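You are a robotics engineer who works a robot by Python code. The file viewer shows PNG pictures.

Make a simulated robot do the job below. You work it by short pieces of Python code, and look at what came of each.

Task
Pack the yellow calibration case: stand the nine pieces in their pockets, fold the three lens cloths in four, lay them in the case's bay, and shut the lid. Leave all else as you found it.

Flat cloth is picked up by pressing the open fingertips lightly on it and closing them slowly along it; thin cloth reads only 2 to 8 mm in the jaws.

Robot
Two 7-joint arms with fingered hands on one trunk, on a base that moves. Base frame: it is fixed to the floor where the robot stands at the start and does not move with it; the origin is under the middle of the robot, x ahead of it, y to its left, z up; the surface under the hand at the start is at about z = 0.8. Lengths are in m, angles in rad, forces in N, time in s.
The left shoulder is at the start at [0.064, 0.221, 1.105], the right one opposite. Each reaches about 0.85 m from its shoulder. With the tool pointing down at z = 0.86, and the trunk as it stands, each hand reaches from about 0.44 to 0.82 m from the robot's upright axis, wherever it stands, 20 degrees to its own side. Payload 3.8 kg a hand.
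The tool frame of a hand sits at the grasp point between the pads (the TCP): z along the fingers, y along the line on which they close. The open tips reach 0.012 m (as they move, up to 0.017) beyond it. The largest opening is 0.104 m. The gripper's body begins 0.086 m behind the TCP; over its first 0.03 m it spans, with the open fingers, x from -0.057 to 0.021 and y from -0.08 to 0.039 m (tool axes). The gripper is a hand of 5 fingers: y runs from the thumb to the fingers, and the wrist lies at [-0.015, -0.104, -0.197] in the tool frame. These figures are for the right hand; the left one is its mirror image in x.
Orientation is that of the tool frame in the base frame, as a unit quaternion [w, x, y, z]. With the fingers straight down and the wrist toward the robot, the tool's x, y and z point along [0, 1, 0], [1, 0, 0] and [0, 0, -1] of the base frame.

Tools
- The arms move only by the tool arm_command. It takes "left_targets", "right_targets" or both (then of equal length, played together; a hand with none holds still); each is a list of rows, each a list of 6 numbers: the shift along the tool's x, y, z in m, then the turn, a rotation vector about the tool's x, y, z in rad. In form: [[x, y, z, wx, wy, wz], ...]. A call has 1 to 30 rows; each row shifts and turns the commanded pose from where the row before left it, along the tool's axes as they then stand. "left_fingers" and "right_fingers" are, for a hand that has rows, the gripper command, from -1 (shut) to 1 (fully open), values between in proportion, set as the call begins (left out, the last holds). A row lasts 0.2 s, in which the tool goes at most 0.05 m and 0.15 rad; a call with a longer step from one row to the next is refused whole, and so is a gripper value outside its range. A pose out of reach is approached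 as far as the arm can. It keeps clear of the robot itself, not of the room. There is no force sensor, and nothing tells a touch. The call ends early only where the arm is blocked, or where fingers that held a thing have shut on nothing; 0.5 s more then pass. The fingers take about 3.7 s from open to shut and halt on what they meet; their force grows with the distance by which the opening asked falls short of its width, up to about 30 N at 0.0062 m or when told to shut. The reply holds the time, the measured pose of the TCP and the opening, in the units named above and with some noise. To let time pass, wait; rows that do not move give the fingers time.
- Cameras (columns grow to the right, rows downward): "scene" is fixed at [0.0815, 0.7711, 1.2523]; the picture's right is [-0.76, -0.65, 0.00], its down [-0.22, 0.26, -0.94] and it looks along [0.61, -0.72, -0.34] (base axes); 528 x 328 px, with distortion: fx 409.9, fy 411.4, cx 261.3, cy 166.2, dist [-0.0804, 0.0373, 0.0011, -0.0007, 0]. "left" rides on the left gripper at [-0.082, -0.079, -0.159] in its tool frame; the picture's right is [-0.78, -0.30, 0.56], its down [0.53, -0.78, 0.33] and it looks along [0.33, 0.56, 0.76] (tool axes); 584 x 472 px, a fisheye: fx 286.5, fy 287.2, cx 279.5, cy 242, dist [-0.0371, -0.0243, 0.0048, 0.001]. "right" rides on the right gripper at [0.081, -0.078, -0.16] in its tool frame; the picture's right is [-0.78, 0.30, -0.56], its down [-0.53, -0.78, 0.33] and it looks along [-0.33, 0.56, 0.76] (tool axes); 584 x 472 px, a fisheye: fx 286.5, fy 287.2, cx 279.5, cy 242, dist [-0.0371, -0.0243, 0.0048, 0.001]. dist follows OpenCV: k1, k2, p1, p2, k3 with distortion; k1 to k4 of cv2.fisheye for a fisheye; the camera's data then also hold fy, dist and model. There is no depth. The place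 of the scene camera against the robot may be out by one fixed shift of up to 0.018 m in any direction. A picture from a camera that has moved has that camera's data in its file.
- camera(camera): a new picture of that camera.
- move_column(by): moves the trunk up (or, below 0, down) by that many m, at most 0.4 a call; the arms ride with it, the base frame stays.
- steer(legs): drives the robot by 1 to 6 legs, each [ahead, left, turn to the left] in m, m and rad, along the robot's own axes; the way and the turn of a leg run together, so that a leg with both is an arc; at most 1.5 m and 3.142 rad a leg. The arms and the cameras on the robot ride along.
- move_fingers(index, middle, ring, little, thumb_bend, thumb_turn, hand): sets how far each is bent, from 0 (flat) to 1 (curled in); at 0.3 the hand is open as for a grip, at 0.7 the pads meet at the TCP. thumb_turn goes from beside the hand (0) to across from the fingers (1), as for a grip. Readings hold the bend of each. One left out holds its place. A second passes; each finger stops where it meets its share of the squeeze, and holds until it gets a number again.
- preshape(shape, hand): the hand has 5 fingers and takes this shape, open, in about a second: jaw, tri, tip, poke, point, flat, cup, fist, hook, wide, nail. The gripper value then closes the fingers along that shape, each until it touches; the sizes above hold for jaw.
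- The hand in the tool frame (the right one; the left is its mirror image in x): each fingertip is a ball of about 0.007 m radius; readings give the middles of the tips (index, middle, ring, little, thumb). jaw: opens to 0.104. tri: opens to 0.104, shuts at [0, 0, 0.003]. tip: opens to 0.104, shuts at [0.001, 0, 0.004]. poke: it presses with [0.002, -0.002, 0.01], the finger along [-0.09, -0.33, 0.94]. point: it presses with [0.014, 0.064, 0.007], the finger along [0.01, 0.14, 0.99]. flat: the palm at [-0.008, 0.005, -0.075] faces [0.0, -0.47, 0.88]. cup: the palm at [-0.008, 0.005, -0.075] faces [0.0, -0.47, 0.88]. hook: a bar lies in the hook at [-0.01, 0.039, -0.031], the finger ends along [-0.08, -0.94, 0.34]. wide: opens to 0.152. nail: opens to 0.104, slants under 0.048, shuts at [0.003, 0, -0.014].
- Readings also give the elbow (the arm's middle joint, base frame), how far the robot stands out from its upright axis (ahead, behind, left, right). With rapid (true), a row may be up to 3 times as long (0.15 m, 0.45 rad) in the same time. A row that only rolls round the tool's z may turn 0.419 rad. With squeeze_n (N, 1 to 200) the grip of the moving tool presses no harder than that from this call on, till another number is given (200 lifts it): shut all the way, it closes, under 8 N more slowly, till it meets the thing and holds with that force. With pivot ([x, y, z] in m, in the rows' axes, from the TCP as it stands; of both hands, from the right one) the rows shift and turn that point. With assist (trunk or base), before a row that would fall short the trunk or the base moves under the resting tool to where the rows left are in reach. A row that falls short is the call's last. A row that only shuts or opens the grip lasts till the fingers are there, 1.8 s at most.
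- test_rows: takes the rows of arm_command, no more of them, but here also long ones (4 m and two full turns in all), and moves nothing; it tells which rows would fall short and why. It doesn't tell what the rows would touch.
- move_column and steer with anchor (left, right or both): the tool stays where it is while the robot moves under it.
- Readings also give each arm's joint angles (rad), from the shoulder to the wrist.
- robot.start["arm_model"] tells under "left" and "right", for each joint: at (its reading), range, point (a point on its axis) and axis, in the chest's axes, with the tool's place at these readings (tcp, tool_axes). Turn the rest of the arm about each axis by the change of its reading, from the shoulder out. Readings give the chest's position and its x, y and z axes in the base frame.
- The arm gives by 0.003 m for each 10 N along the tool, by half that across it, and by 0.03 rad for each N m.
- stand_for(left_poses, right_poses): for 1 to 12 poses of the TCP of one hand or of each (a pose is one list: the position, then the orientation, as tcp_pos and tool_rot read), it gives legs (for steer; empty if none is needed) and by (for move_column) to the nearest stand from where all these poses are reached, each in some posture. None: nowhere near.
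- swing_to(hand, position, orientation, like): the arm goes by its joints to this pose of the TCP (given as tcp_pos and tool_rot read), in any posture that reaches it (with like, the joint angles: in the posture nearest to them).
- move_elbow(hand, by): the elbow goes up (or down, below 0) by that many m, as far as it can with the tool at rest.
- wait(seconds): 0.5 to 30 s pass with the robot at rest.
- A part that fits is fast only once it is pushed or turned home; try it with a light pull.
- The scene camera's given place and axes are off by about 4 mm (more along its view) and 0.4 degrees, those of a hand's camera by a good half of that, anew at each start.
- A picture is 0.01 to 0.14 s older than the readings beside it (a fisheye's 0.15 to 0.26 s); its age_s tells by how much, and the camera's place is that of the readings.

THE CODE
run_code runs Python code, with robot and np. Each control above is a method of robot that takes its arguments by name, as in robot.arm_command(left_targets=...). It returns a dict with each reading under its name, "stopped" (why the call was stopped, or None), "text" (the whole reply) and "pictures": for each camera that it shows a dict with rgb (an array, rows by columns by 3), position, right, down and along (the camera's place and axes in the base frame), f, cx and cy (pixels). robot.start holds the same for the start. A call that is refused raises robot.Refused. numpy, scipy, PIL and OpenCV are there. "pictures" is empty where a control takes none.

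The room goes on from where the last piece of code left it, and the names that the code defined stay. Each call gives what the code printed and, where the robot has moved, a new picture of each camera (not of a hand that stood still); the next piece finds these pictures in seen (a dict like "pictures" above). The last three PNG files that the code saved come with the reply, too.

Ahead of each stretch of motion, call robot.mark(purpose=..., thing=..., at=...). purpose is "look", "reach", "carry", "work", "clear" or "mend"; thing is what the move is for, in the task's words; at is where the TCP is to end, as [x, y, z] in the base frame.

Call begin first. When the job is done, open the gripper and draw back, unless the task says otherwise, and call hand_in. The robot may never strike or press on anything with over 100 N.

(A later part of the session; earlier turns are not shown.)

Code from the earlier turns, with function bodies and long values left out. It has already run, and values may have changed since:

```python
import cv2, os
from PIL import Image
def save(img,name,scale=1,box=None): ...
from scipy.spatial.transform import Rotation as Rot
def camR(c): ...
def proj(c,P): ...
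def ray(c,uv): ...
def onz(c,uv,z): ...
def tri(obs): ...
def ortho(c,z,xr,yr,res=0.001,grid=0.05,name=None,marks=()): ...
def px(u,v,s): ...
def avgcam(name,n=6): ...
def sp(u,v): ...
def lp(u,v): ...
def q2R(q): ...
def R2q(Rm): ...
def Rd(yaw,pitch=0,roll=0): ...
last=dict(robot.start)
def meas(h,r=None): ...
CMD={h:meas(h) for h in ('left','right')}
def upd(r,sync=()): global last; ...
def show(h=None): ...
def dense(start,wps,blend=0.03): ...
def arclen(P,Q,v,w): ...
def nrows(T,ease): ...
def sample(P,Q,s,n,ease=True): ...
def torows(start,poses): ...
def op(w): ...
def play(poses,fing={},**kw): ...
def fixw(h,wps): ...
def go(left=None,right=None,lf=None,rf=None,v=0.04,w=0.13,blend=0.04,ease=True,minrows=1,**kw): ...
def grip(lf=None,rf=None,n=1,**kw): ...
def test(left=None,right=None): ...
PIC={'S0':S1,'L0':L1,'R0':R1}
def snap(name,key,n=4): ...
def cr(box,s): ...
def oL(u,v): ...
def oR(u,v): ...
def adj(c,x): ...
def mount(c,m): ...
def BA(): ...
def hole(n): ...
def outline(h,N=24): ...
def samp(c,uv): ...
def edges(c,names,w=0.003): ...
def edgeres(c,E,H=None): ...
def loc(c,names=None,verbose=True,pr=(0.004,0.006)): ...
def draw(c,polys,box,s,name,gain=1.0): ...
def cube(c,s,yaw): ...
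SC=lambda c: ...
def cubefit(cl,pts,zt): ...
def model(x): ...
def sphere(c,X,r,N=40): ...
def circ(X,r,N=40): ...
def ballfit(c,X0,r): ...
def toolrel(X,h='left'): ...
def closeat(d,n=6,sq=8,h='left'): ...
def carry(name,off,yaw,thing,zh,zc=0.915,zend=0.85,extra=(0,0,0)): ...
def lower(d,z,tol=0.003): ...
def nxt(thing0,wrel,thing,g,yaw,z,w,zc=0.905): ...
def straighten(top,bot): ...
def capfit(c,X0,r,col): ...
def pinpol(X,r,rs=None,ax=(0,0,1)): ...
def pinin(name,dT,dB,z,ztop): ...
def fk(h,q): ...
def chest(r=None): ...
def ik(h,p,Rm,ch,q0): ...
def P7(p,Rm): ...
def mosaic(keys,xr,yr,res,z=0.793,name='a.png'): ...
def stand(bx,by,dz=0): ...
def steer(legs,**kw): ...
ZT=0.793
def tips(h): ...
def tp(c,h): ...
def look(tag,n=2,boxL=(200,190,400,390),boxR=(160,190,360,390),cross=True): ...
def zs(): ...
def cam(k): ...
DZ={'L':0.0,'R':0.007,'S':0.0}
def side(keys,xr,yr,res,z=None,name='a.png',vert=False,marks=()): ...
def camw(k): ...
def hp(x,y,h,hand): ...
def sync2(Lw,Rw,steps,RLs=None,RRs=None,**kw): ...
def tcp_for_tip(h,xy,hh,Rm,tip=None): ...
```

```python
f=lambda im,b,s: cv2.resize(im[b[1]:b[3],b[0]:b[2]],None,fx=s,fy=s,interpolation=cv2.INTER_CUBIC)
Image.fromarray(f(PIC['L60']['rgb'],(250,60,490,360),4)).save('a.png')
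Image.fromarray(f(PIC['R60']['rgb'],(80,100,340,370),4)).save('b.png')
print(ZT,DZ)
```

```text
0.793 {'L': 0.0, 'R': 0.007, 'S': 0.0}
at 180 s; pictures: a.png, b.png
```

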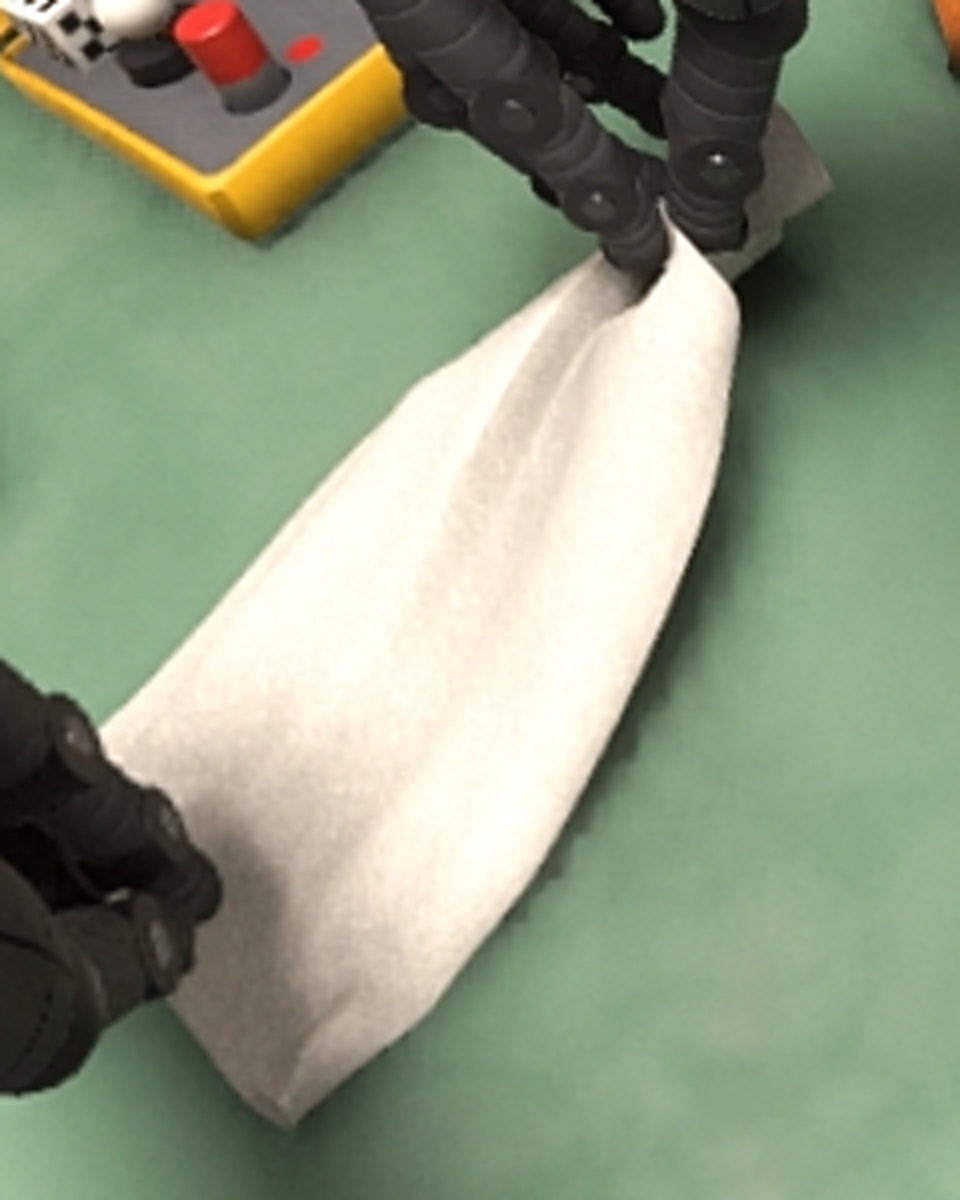

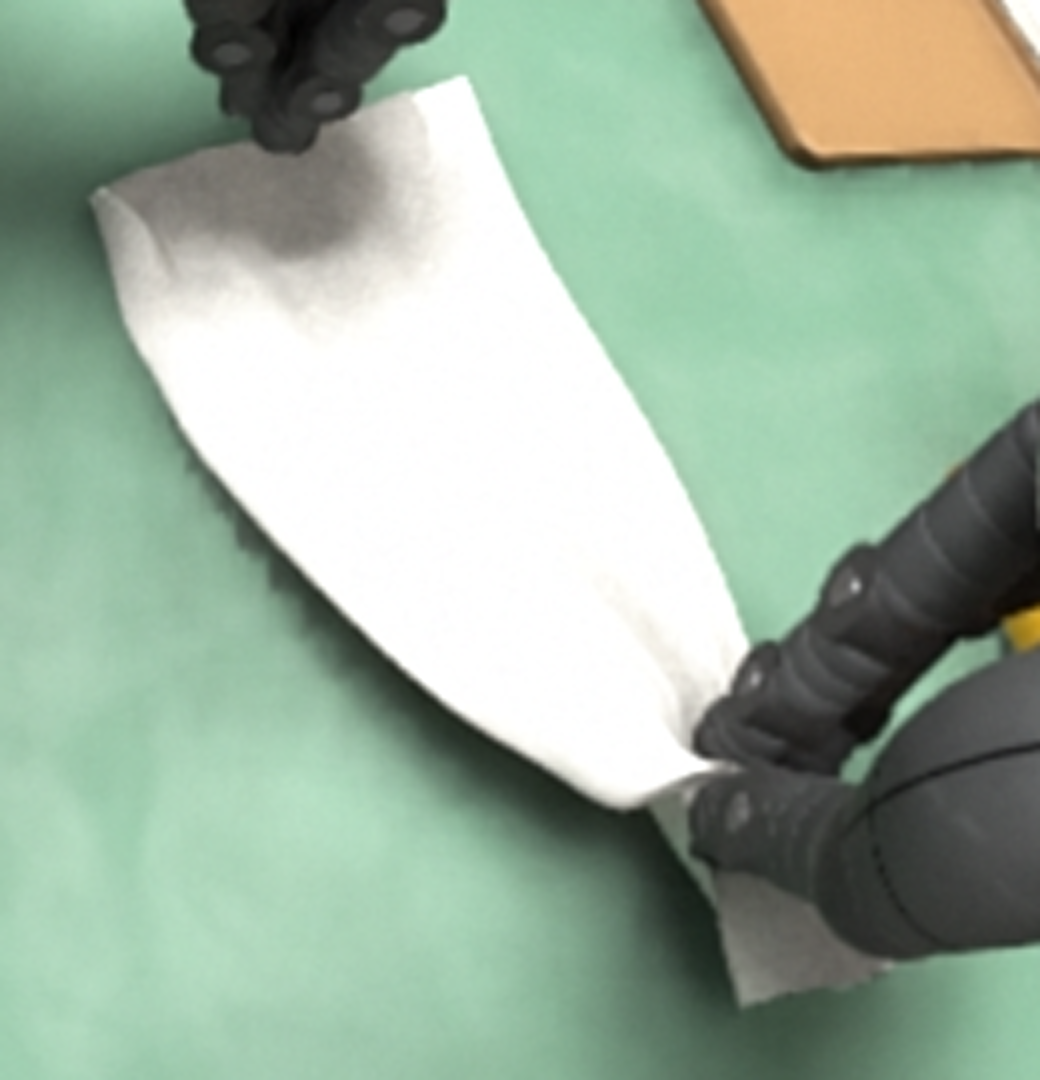

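```python
cL=cr((250,60,490,360),4); cR=cr((80,100,340,370),4)
L=camw('L60'); Rr=camw('R60')
print('corner under hand',tri([(L,cL(832,187)),(Rr,cR(742,1004))]))
print('left fold corner',tri([(L,cL(288,1127)),(Rr,cR(95,195))]))
print('fold bend',tri([(L,cL(737,300)),(Rr,cR(620,808))]))
print('onz R', onz(Rr,cR(742,1004),0.794), onz(Rr,cR(890,965),0.794), onz(Rr,cR(650,805),0.794), onz(Rr,cR(465,75),0.794), onz(Rr,cR(750,650),0.794))
print('onz L', onz(L,cL(832,187),0.794), onz(L,cL(780,105),0.794), onz(L,cL(420,382),0.794))
print(tips('right'))
side(['L60','R60'],(0.22,0.52),(-0.08,0.28),0.0005,name='a.png')
```

```text
corner under hand (array([ 0.345 , -0.0173,  0.8414]), [0.7, 0.8])
left fold corner (array([0.2804, 0.1861, 0.8036]), [0.7, 0.5])
fold bend (array([0.3346, 0.0236, 0.8481]), [1.0, 1.0])
onz R [ 0.3709 -0.0289  0.794 ] [ 0.4135 -0.039   0.794 ] [0.3691 0.0209 0.794 ] [0.3912 0.2231 0.794 ] [0.4109 0.0464 0.794 ]
onz L [ 0.38   -0.0517  0.794 ] [ 0.412 -0.068  0.794] [0.4152 0.0697 0.794 ]
[[ 0.356   0.0264  0.8618]
 [ 0.3649  0.0152  0.8628]
 [ 0.3754 -0.0017  0.8664]
 [ 0.3874 -0.0133  0.88  ]
 [ 0.3498  0.0145  0.8627]]
at 180 s; pictures: a.png
```

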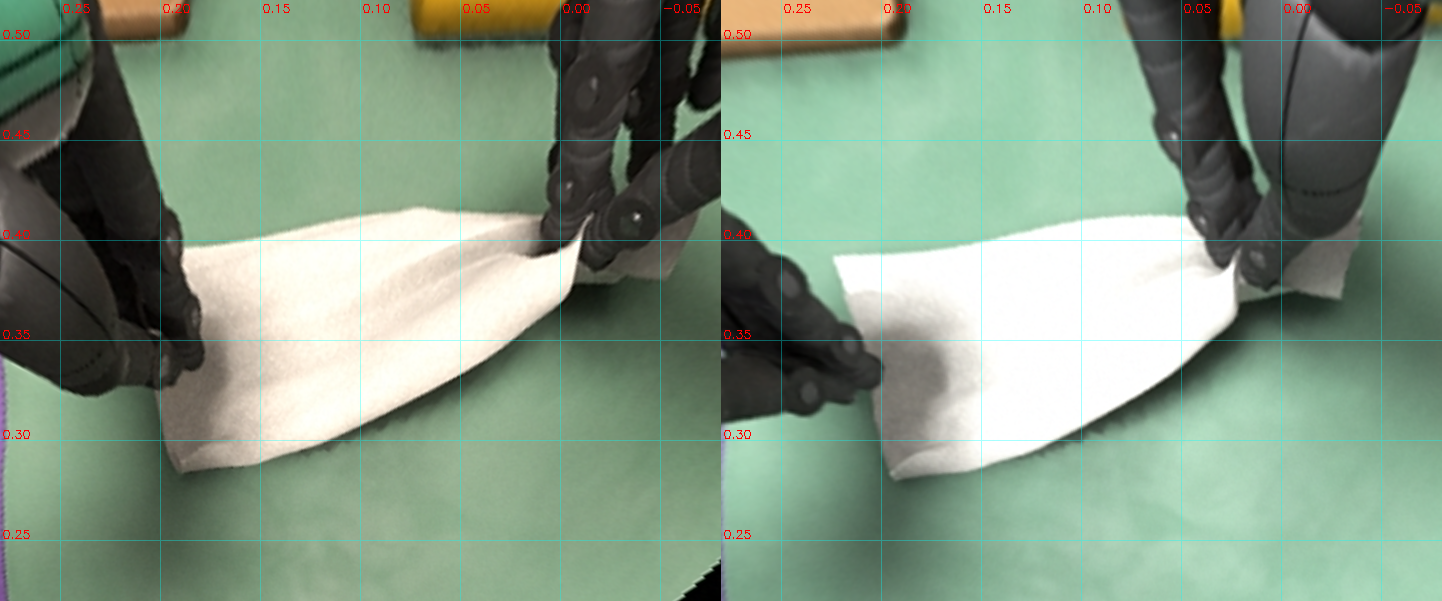

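```python
robot.mark(purpose='mend',thing='white lens cloth',at=[0.30,-0.028,0.826])
go(right=[([0.345,-0.005,0.862],Rd(38)),([0.318,-0.024,0.840],Rd(33)),([0.300,-0.030,0.826],Rd(31))],
   left=[([0.31,0.22,0.885],Rd(-10)),([0.30,0.27,0.90],Rd(-15))],lf=op(0.042),v=0.016,blend=0.02)
show()
snap('left','L61',2); snap('right','R61',2); snap('scene','S61',2)
side(['L61','R61'],(0.22,0.50),(-0.12,0.28),0.0005,name='a.png')
save(PIC['S61']['rgb'],'b.png',5,(290,190,460,328))
```

```text
left p [0.2998 0.27   0.9011] yaw -15.1 z [ 0.0012 -0.0016 -1.    ] w 0.0401 err mm [-0.2  0.   1.1] rot [-0.002 -0.001 -0.002] q [1.421, 1.127, -1.234, 2.227, 0.995, -1.236, 0.866] elb [0.02, 0.585, 1.0651]
right p [ 0.2992 -0.0299  0.8246] yaw 31.1 z [ 0.002   0.0035 -1.    ] w 0.0 err mm [-0.8  0.1 -1.4] rot [ 0.003 -0.002  0.001] q [1.166, 1.089, -1.183, 2.131, 0.956, -1.005, 0.532] elb [0.0119, -0.3551, 1.0259]
t 182.4 stopped None chest [-0.1647, 0.1118, 1.1133] base [-0.186, 0.1154, -0.007]
at 182 s; pictures: scene, right, left, a.png, b.png
```

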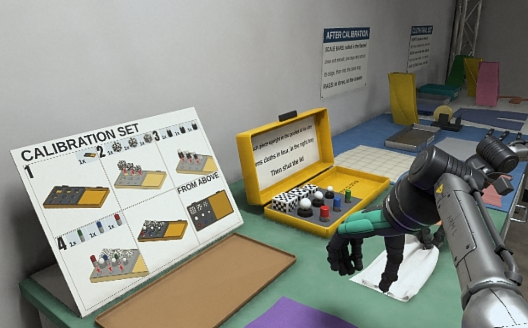

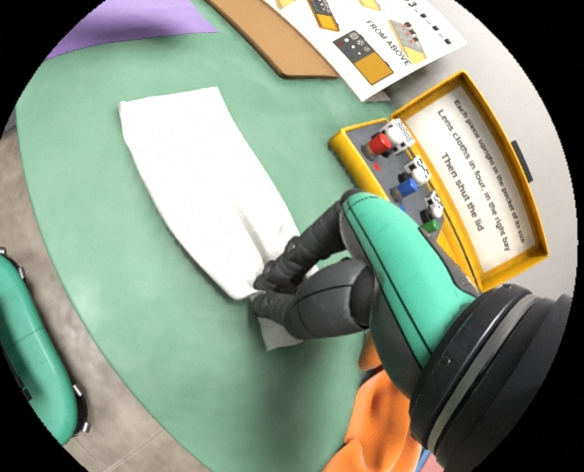

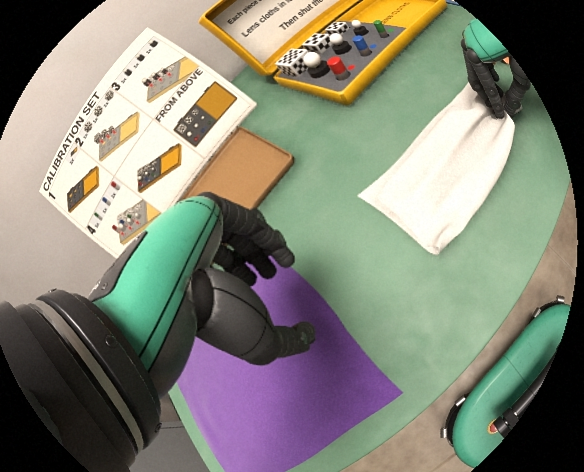

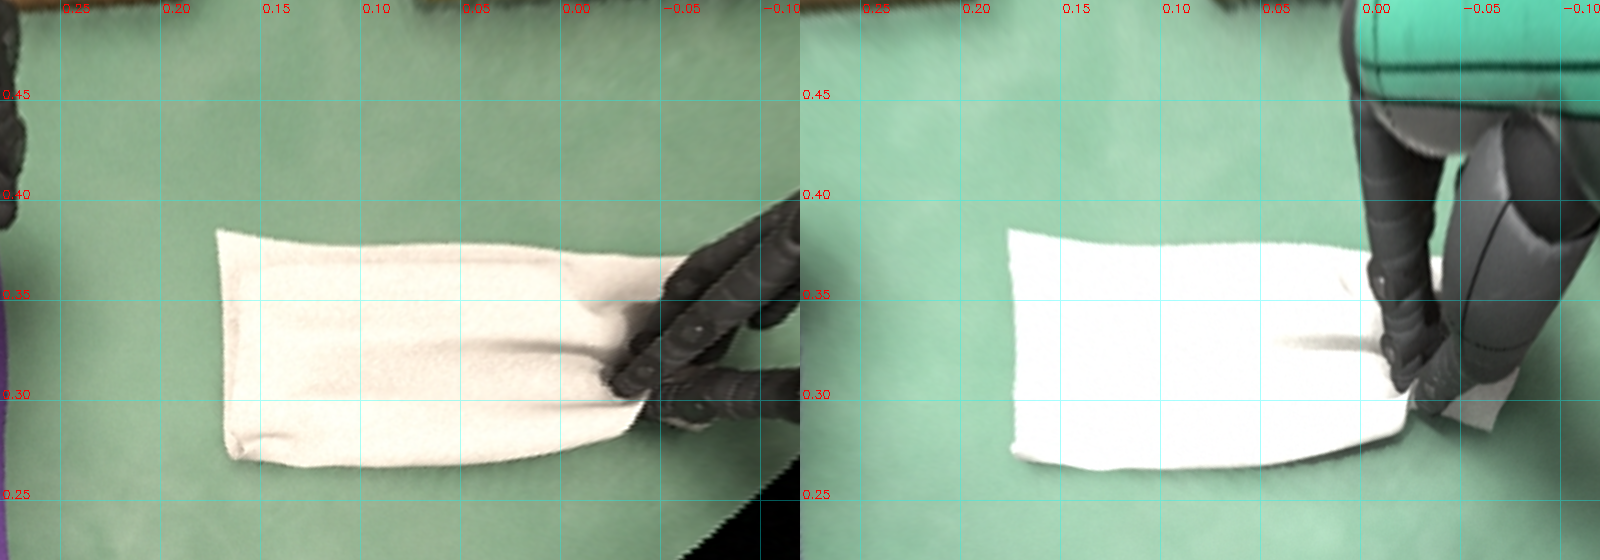

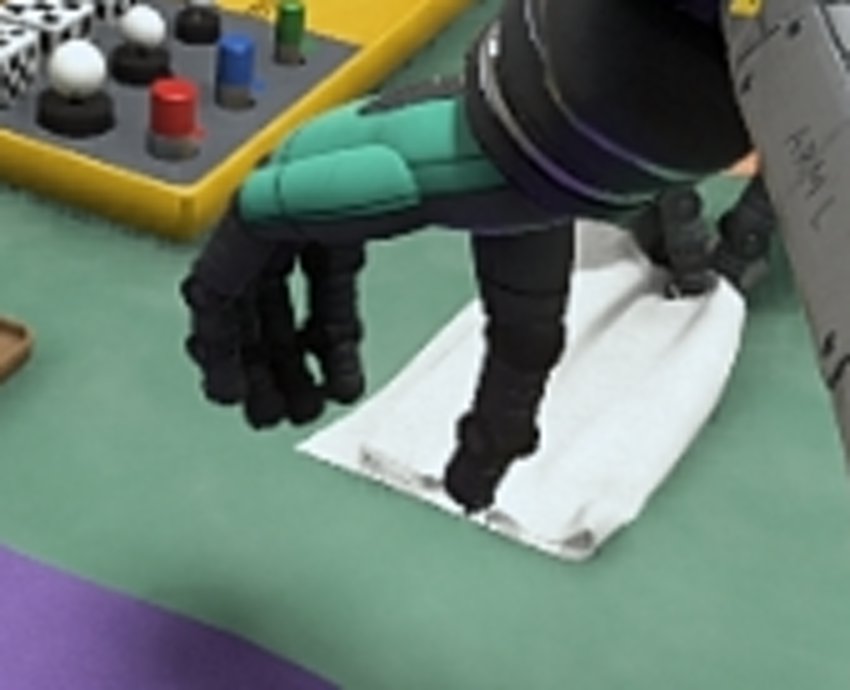

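```python
print(test(right=[([0.305,-0.02,0.87],Rd(40)),([0.325,0.04,0.88],Rd(90))])['text'][:700])
robot.mark(purpose='clear',thing='white lens cloth',at=[0.30,-0.03,0.87])
grip(rf=op(0.036),n=1)
show('right')
go(right=[([0.300,-0.030,0.86],Rd(31)),([0.31,0.0,0.885],Rd(50))],v=0.025,blend=0.02,rf=op(0.045))
show('right')
snap('left','L62',2); snap('right','R62',2); snap('scene','S62',2)
side(['L62','R62'],(0.22,0.45),(-0.12,0.22),0.0004,name='a.png')
save(PIC['S62']['rgb'],'b.png',5,(290,190,460,328))
```

```text
every row is in reach
right fingertips at the last pose, as now bent (base frame): [[0.317, 0.044, 0.874], [0.331, 0.043, 0.875], [0.351, 0.04, 0.879], [0.367, 0.041, 0.893], [0.322, 0.031, 0.875]]
right p [ 0.2997 -0.0298  0.8249] yaw 31.1 z [ 0.0037  0.0025 -1.    ] w 0.0361 err mm [-0.3  0.2 -1.1] rot [ 0.002 -0.004  0.001] q [1.168, 1.087, -1.183, 2.129, 0.958, -1.007, 0.531] elb [0.013, -0.3551, 1.026]
t 183.6 stopped None chest [-0.1647, 0.1119, 1.1133] base [-0.186, 0.1154, -0.007]
right p [0.3093 0.     0.8847] yaw 50.1 z [-0.0012  0.0026 -1.    ] w 0.0437 err mm [-0.7  0.  -0.3] rot [0.003 0.001 0.002] q [1.319, 0.997, -1.145, 2.021, 1.325, -1.072, 0.096] elb [0.043, -0.3401, 1.0399]
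t 184.9 stopped None chest [-0.1646, 0.112, 1.1132] base [-0.186, 0.1154, -0.007]
at 185 s; pictures: scene, right, a.png, b.png
```

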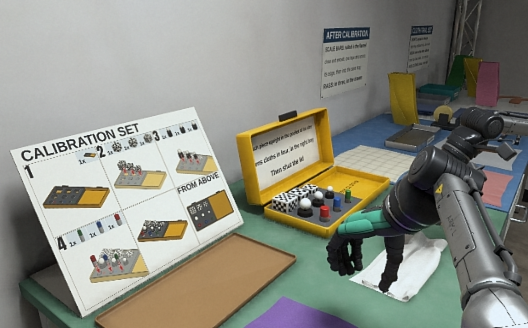

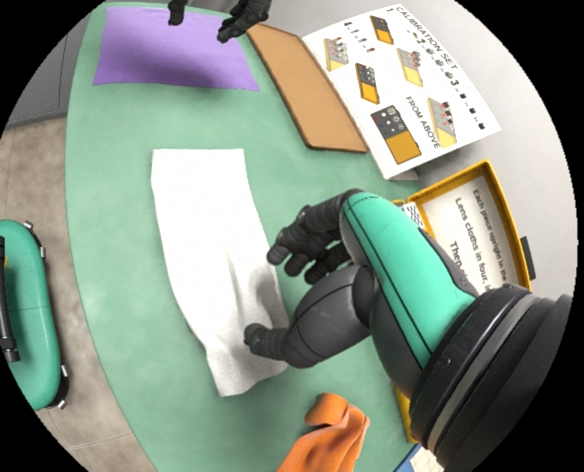

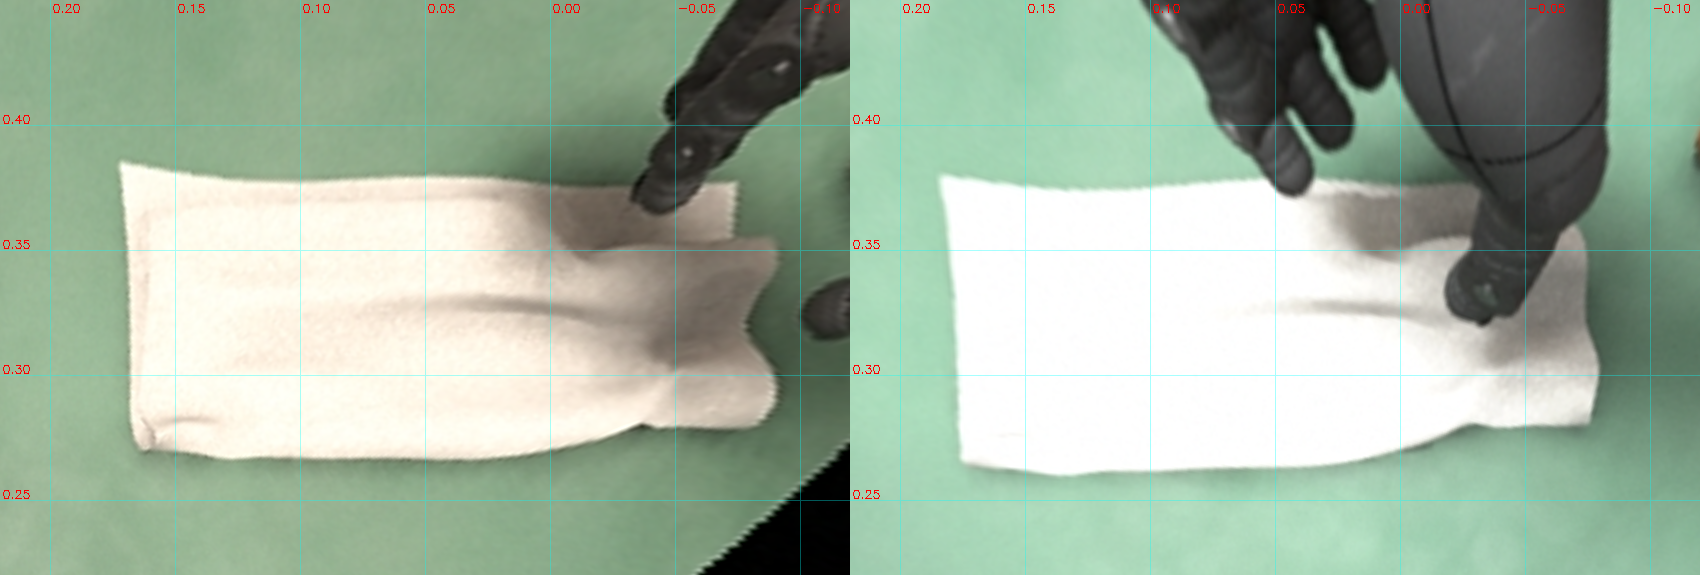

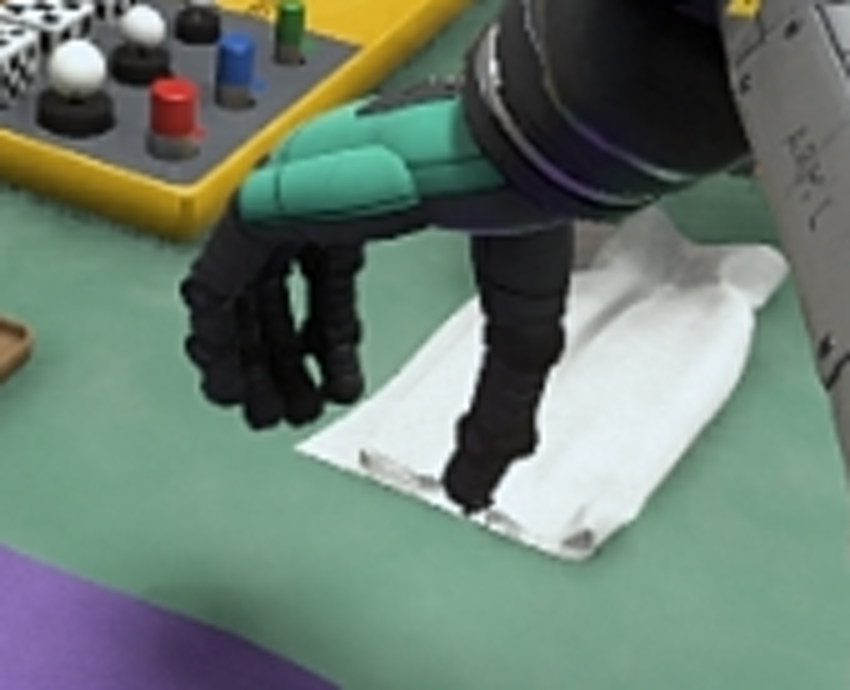

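```python
snap('left','L62',6); snap('right','R62',6); snap('scene','S62',6)
def enh(im,b,s,lo=None,hi=None):
    c=cv2.resize(im[b[1]:b[3],b[0]:b[2]],None,fx=s,fy=s,interpolation=cv2.INTER_CUBIC).astype(float)
    if lo is not None: c=(c-lo)*255/(hi-lo)
    return np.clip(c,0,255).astype(np.uint8)
Image.fromarray(np.hstack([enh(PIC['L62']['rgb'],(440,60,540,160),8,80,255),enh(PIC['S62']['rgb'],(370,210,470,310),8,80,255)])).save('a.png')
Image.fromarray(enh(PIC['R62']['rgb'],(170,250,320,410),6,80,255)).save('b.png')
```

```text
at 185 s; pictures: a.png, b.png
```

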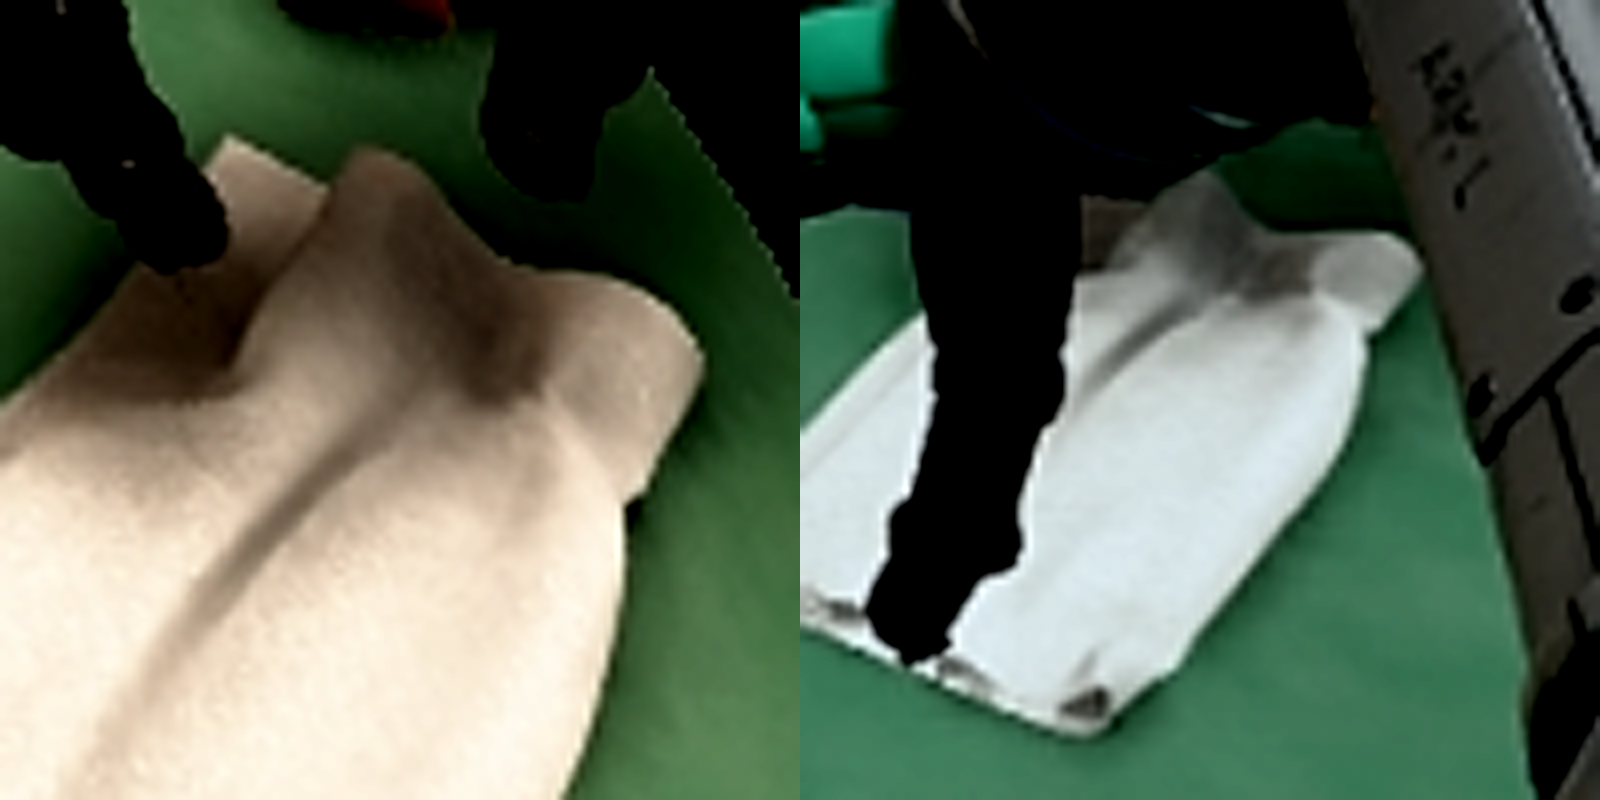

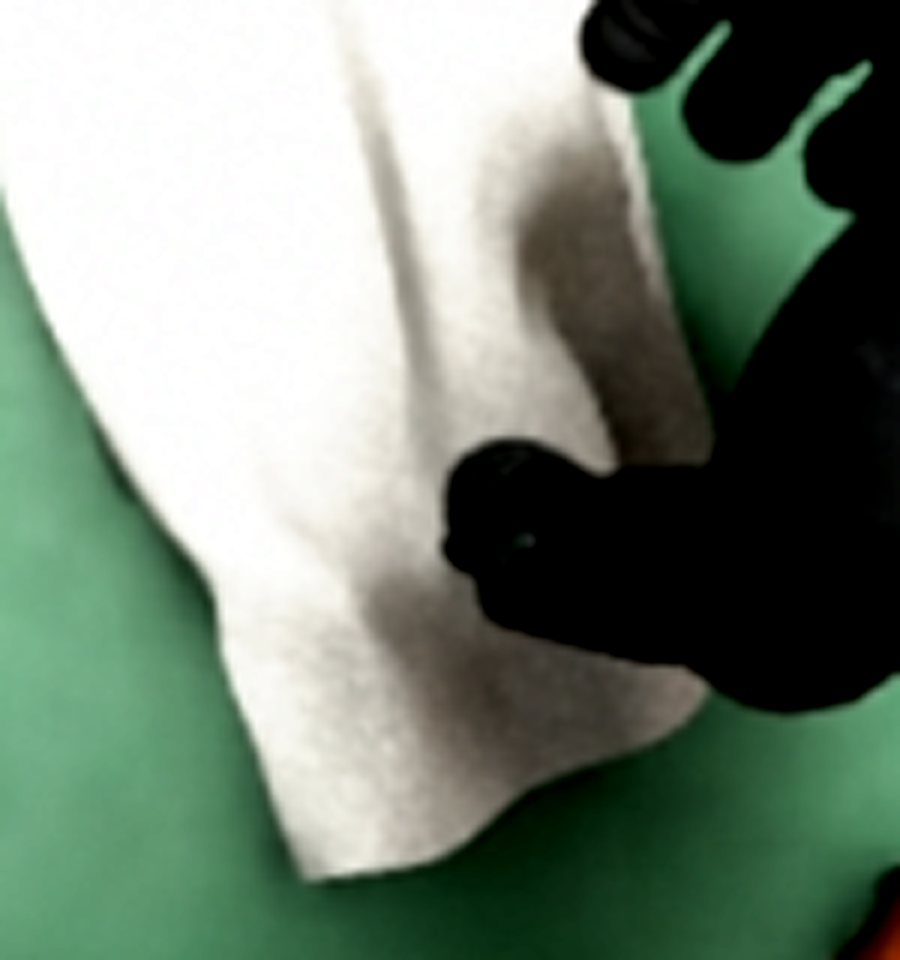

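```python
robot.mark(purpose='reach',thing='white lens cloth',at=[0.318,0.049,0.819])
go(right=[([0.316,0.035,0.872],Rd(82,0.4)),([0.318,0.049,0.845],Rd(90,0.4)),([0.318,0.049,0.828],Rd(90,0.4))],v=0.025,w=0.13,blend=0.02,rf=op(0.042))
show('right'); print({k:v for k,v in last.items() if k.startswith('right') })
snap('left','L63',3); snap('right','R63',3)
side(['L63','R63'],(0.22,0.45),(-0.12,0.22),0.0004,name='a.png',marks=[t for t in tips('right')])
```

```text
right p [0.3174 0.0494 0.8266] yaw 90.2 z [-0.004  0.008 -1.   ] w 0.0429 err mm [-0.6  0.4 -1.4] rot [0.001 0.004 0.004] q [1.285, 0.714, -1.182, 1.63, 1.684, -1.182, -0.817] elb [0.092, -0.28, 1.007]
t 186.8 stopped None chest [-0.1646, 0.1118, 1.1129] base [-0.186, 0.1154, -0.007]
{'right_tcp_pos': [0.3174, 0.0494, 0.8266], 'right_tool_rot': [-0.002, -0.002, 1.0, 0.004], 'right_width': 0.0429, 'right_shape': 'jaw', 'right_bend': [0.54, 0.54, 0.54, 0.54, 0.53, 1.0], 'right_fingertips': [[0.0053, 0.0278, 0.0039], [-0.0107, 0.0283, 0.0037], [-0.0276, 0.0286, 0.0014], [-0.043, 0.0299, -0.0125], [-0.0008, -0.03, 0.0037]], 'right_joint angles': [1.285, 0.714, -1.182, 1.63, 1.684, -1.182, -0.817], 'right_elbow': [0.092, -0.28, 1.007], "right joints allow a turn about the tool's z of": [3.316, -2.269]}
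at 187 s; pictures: scene, right, a.png
```

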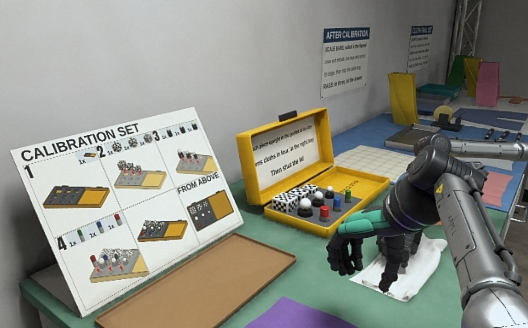

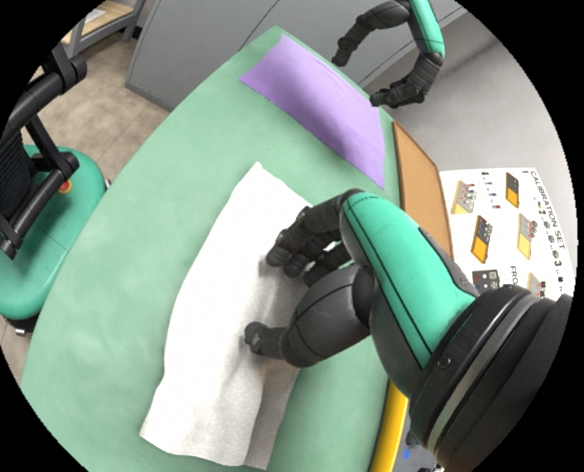

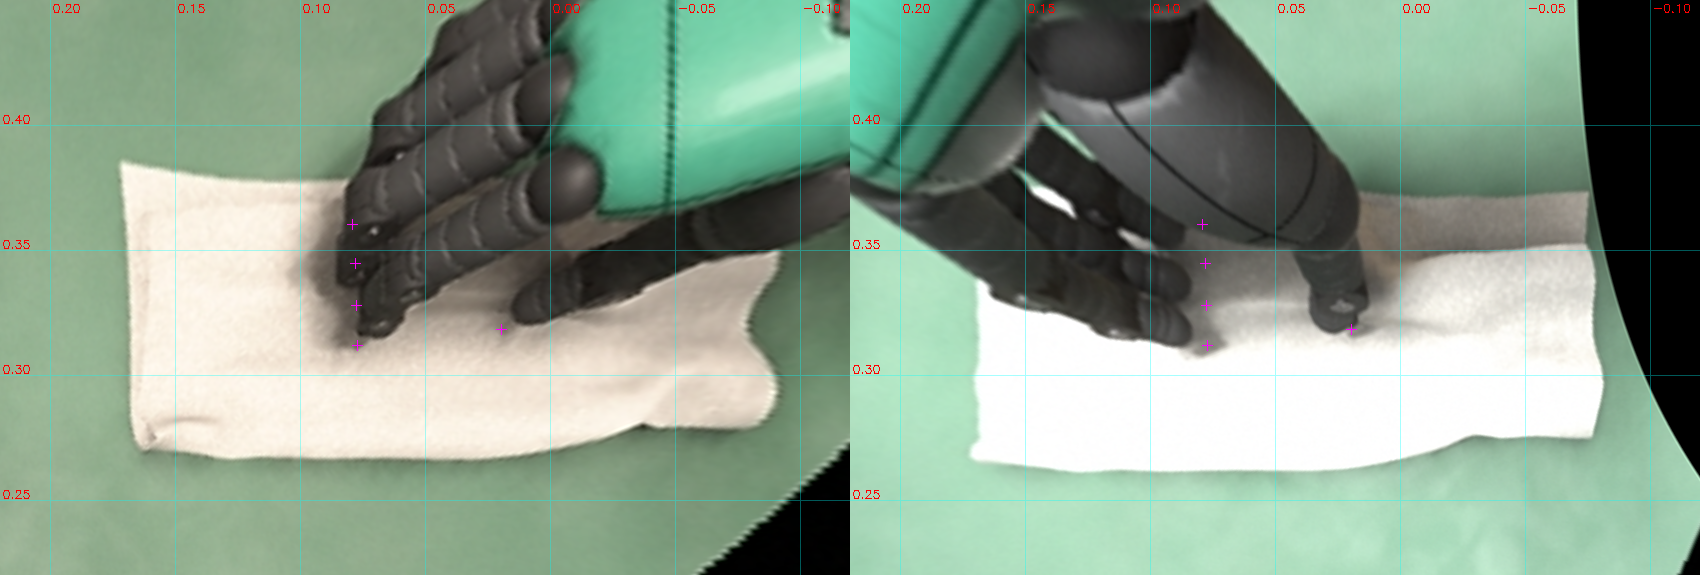

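```python
def rd(h):
    p,Rm=meas(h); t=np.array(last[h+'_fingertips']); rv=Rot.from_matrix(CMD[h][1].T@Rm).as_rotvec()
    print('cmd %.4f z %.4f dz %.1f'%(CMD[h][0][2],p[2],(p[2]-CMD[h][0][2])*1e3),'rot',np.round(rv*1e3,0),'w',last[h+'_width'],'tipy',t[[0,1,2,4],1],'tipz',t[[0,1,2,4],2])
for z in (0.8215,0.8195,0.818):
    play({'right':[(np.array([0.318,0.049,z]),Rd(90,0.4))]}); rd('right')
```

```text
cmd 0.8215 z 0.8205 dz -1.0 rot [-1.  4. -2.] w 0.0429 tipy [ 0.0278  0.0283  0.0286 -0.03  ] tipz [0.0039 0.0037 0.0014 0.0037]
cmd 0.8195 z 0.8188 dz -0.7 rot [-1.  4.  0.] w 0.0429 tipy [ 0.0278  0.0283  0.0286 -0.03  ] tipz [0.0039 0.0037 0.0014 0.0037]
cmd 0.8180 z 0.8175 dz -0.5 rot [-1.  4.  0.] w 0.0429 tipy [ 0.0278  0.0283  0.0286 -0.03  ] tipz [0.0039 0.0037 0.0014 0.0037]
at 189 s; pictures: scene, right
```

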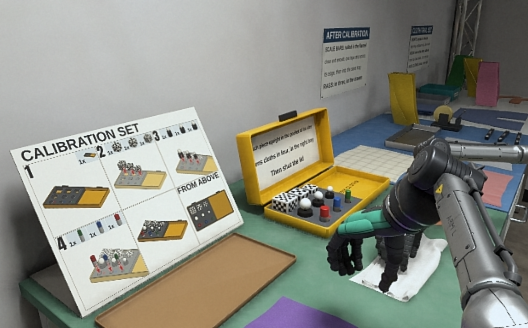

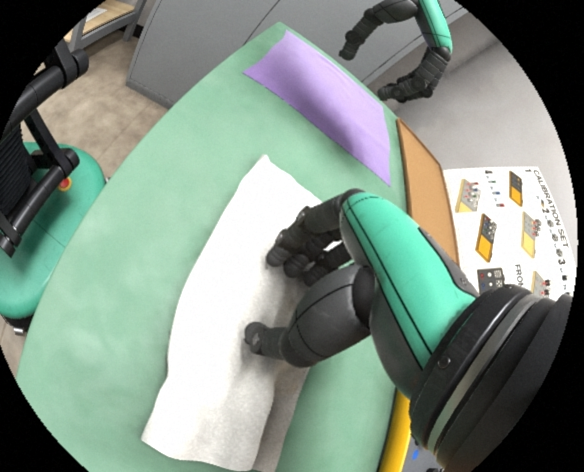

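```python
for z in (0.8165,0.815):
    play({'right':[(np.array([0.318,0.049,z]),Rd(90,0.4))]}); rd('right')
    if meas('right')[0][2]-z>0.0006 or abs(last['right_width']-0.0429)>0.0002: break
snap('left','L64',3); snap('right','R64',3)
Image.fromarray(np.hstack([enh(PIC['L64']['rgb'],(400,90,500,190),7),enh(PIC['R64']['rgb'],(200,230,340,370),5)])).save('a.png')
```

```text
cmd 0.8165 z 0.8173 dz 0.8 rot [-1.  2.  0.] w 0.0429 tipy [ 0.0278  0.0283  0.0286 -0.03  ] tipz [0.0039 0.0037 0.0014 0.0037]
at 189 s; pictures: scene, a.png
```

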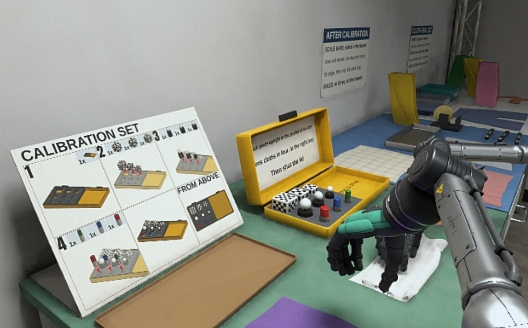

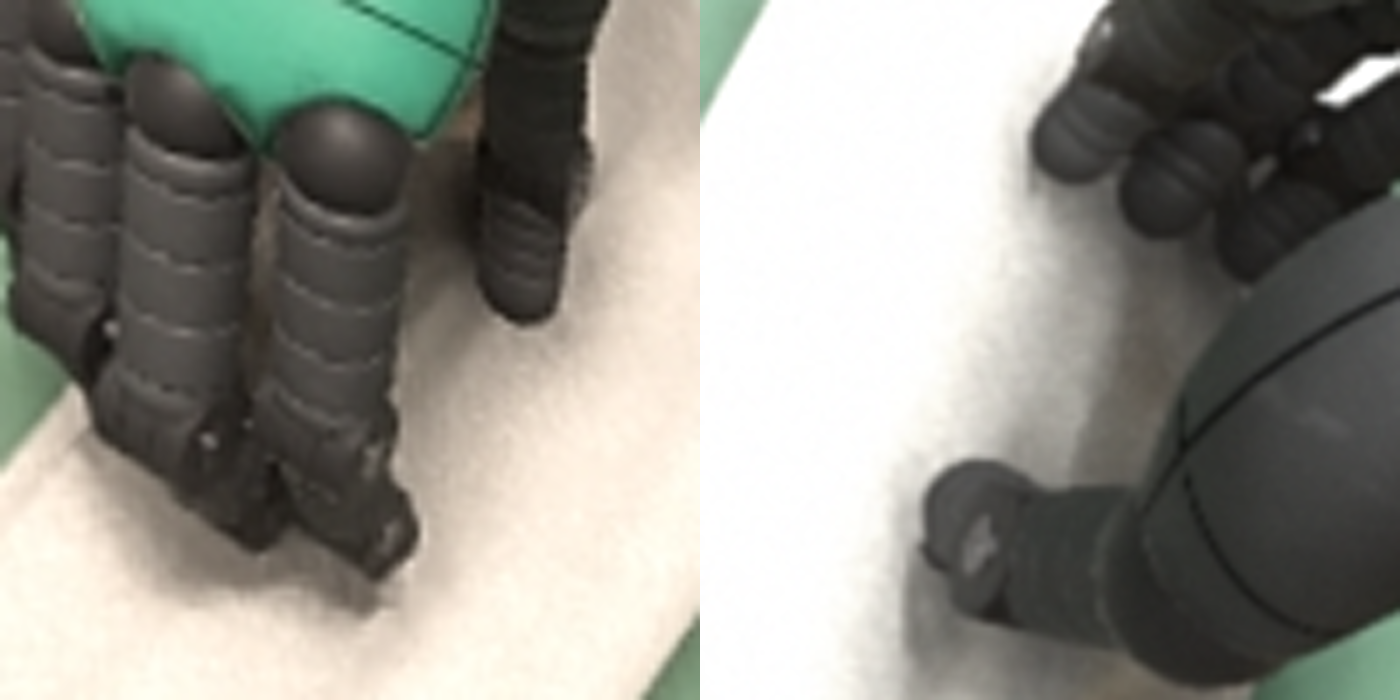

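```python
robot.mark(purpose='work',thing='white lens cloth',at=[0.318,0.049,0.86])
grip(rf=-1,n=1); rd('right')
grip(rf=-1,n=2); rd('right')
snap('left','L65',2); snap('right','R65',2)
Image.fromarray(np.hstack([enh(PIC['L65']['rgb'],(350,60,550,260),3.5),enh(PIC['R65']['rgb'],(130,150,430,450),700/300)])).save('a.png')
```

```text
cmd 0.8165 z 0.8183 dz 1.8 rot [-1.  2.  0.] w 0.0 tipy [ 0.0025  0.0027 -0.0013 -0.0091] tipz [0.0041 0.0039 0.0015 0.0041]
cmd 0.8165 z 0.8183 dz 1.8 rot [-1.  2.  0.] w 0.0 tipy [ 0.0025  0.0027 -0.0013 -0.0091] tipz [0.0041 0.0039 0.0015 0.0041]
at 192 s; pictures: scene, right, a.png
```

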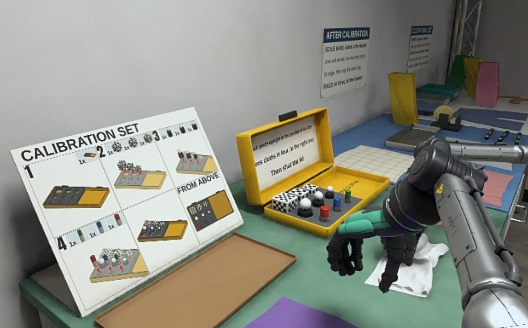

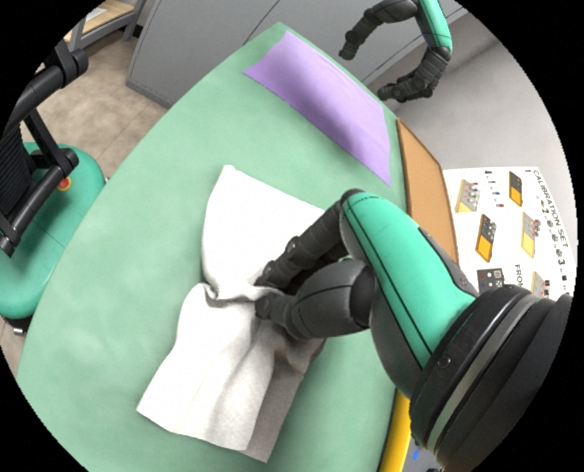

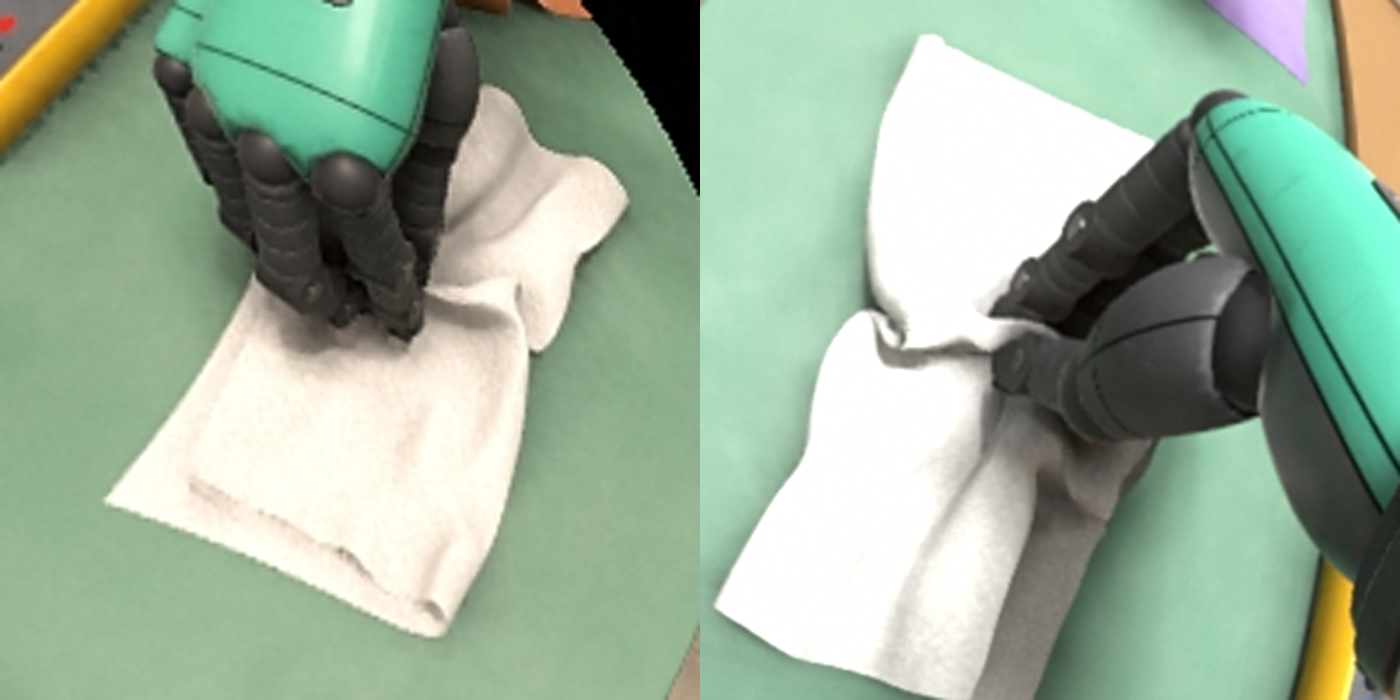

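```python
robot.mark(purpose='work',thing='white lens cloth',at=[0.318,0.049,0.97])
go(right=[([0.318,0.049,0.862],Rd(90,0.4))],v=0.012); rd('right')
snap('left','L66',2); snap('right','R66',2);snap('scene','S66',2)
Image.fromarray(np.hstack([enh(PIC['L66']['rgb'],(350,40,550,240),3.5),enh(PIC['R66']['rgb'],(130,150,430,450),700/300)])).save('a.png')
```

```text
cmd 0.8620 z 0.8617 dz -0.3 rot [-1.  2.  0.] w 0.0 tipy [ 0.0025  0.0027 -0.0013 -0.0091] tipz [0.0041 0.0039 0.0015 0.0041]
at 194 s; pictures: scene, right, a.png
```

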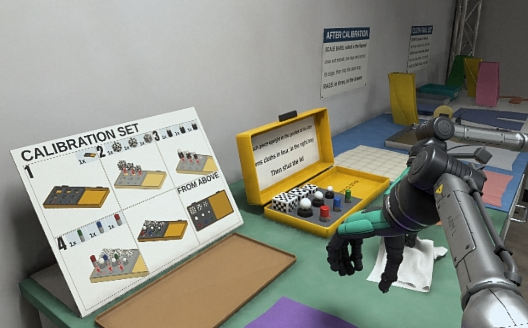

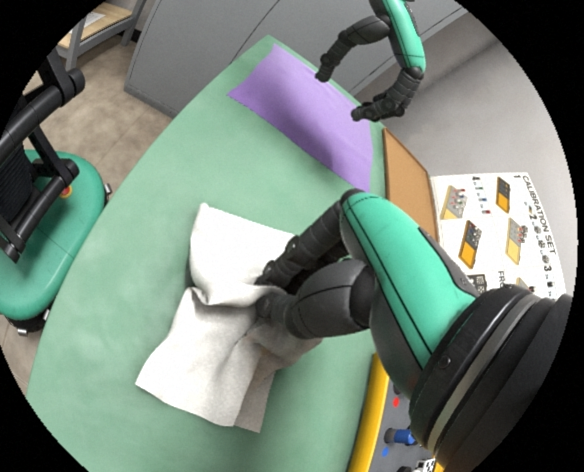

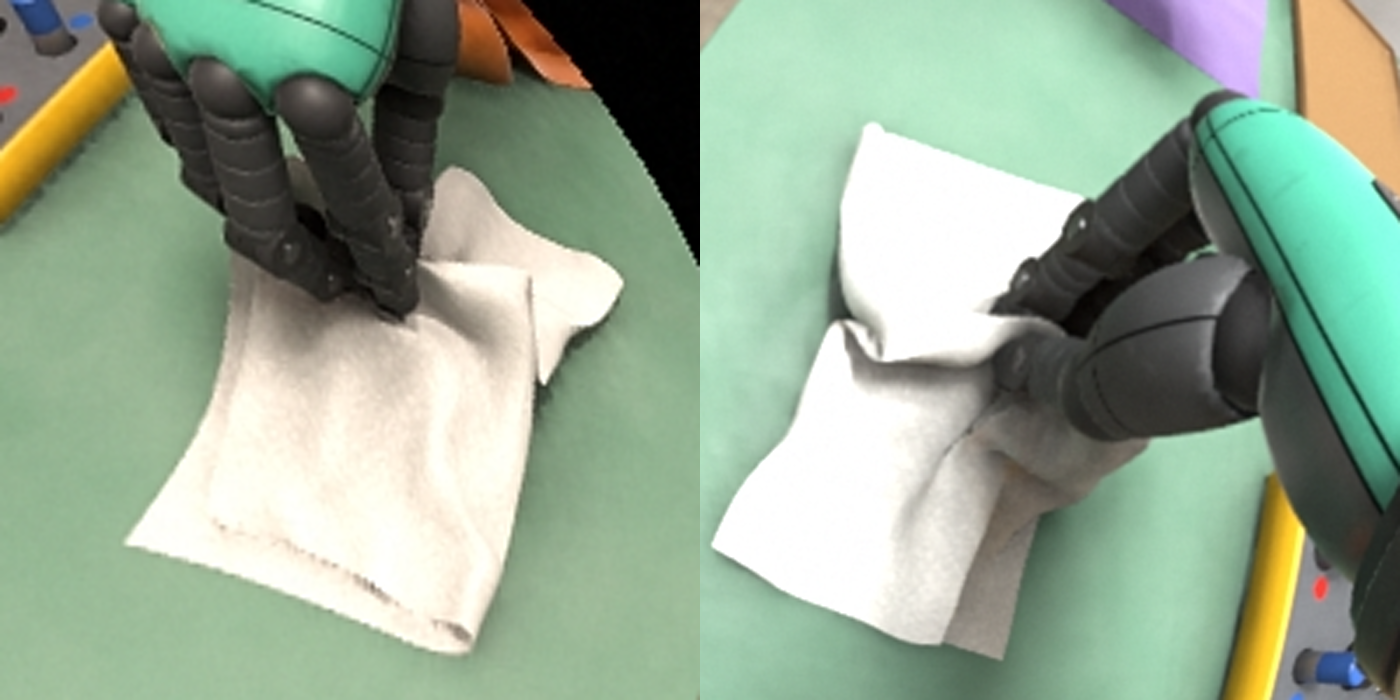

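```python
go(right=[([0.318,0.049,0.975],Rd(90,0.4))],v=0.02); rd('right')
snap('left','L67',2); snap('right','R67',2);snap('scene','S67',2)
Image.fromarray(np.hstack([enh(PIC['L67']['rgb'],(330,0,570,240),700/240),enh(PIC['R67']['rgb'],(150,190,390,430),700/240)])).save('a.png')
save(PIC['S67']['rgb'],'b.png',5,(290,150,460,310))
```

```text
cmd 0.9750 z 0.9742 dz -0.8 rot [-1.  4. -2.] w 0.0 tipy [ 0.0025  0.0027 -0.0013 -0.0091] tipz [0.0041 0.0039 0.0015 0.0041]
at 196 s; pictures: scene, right, a.png, b.png
```

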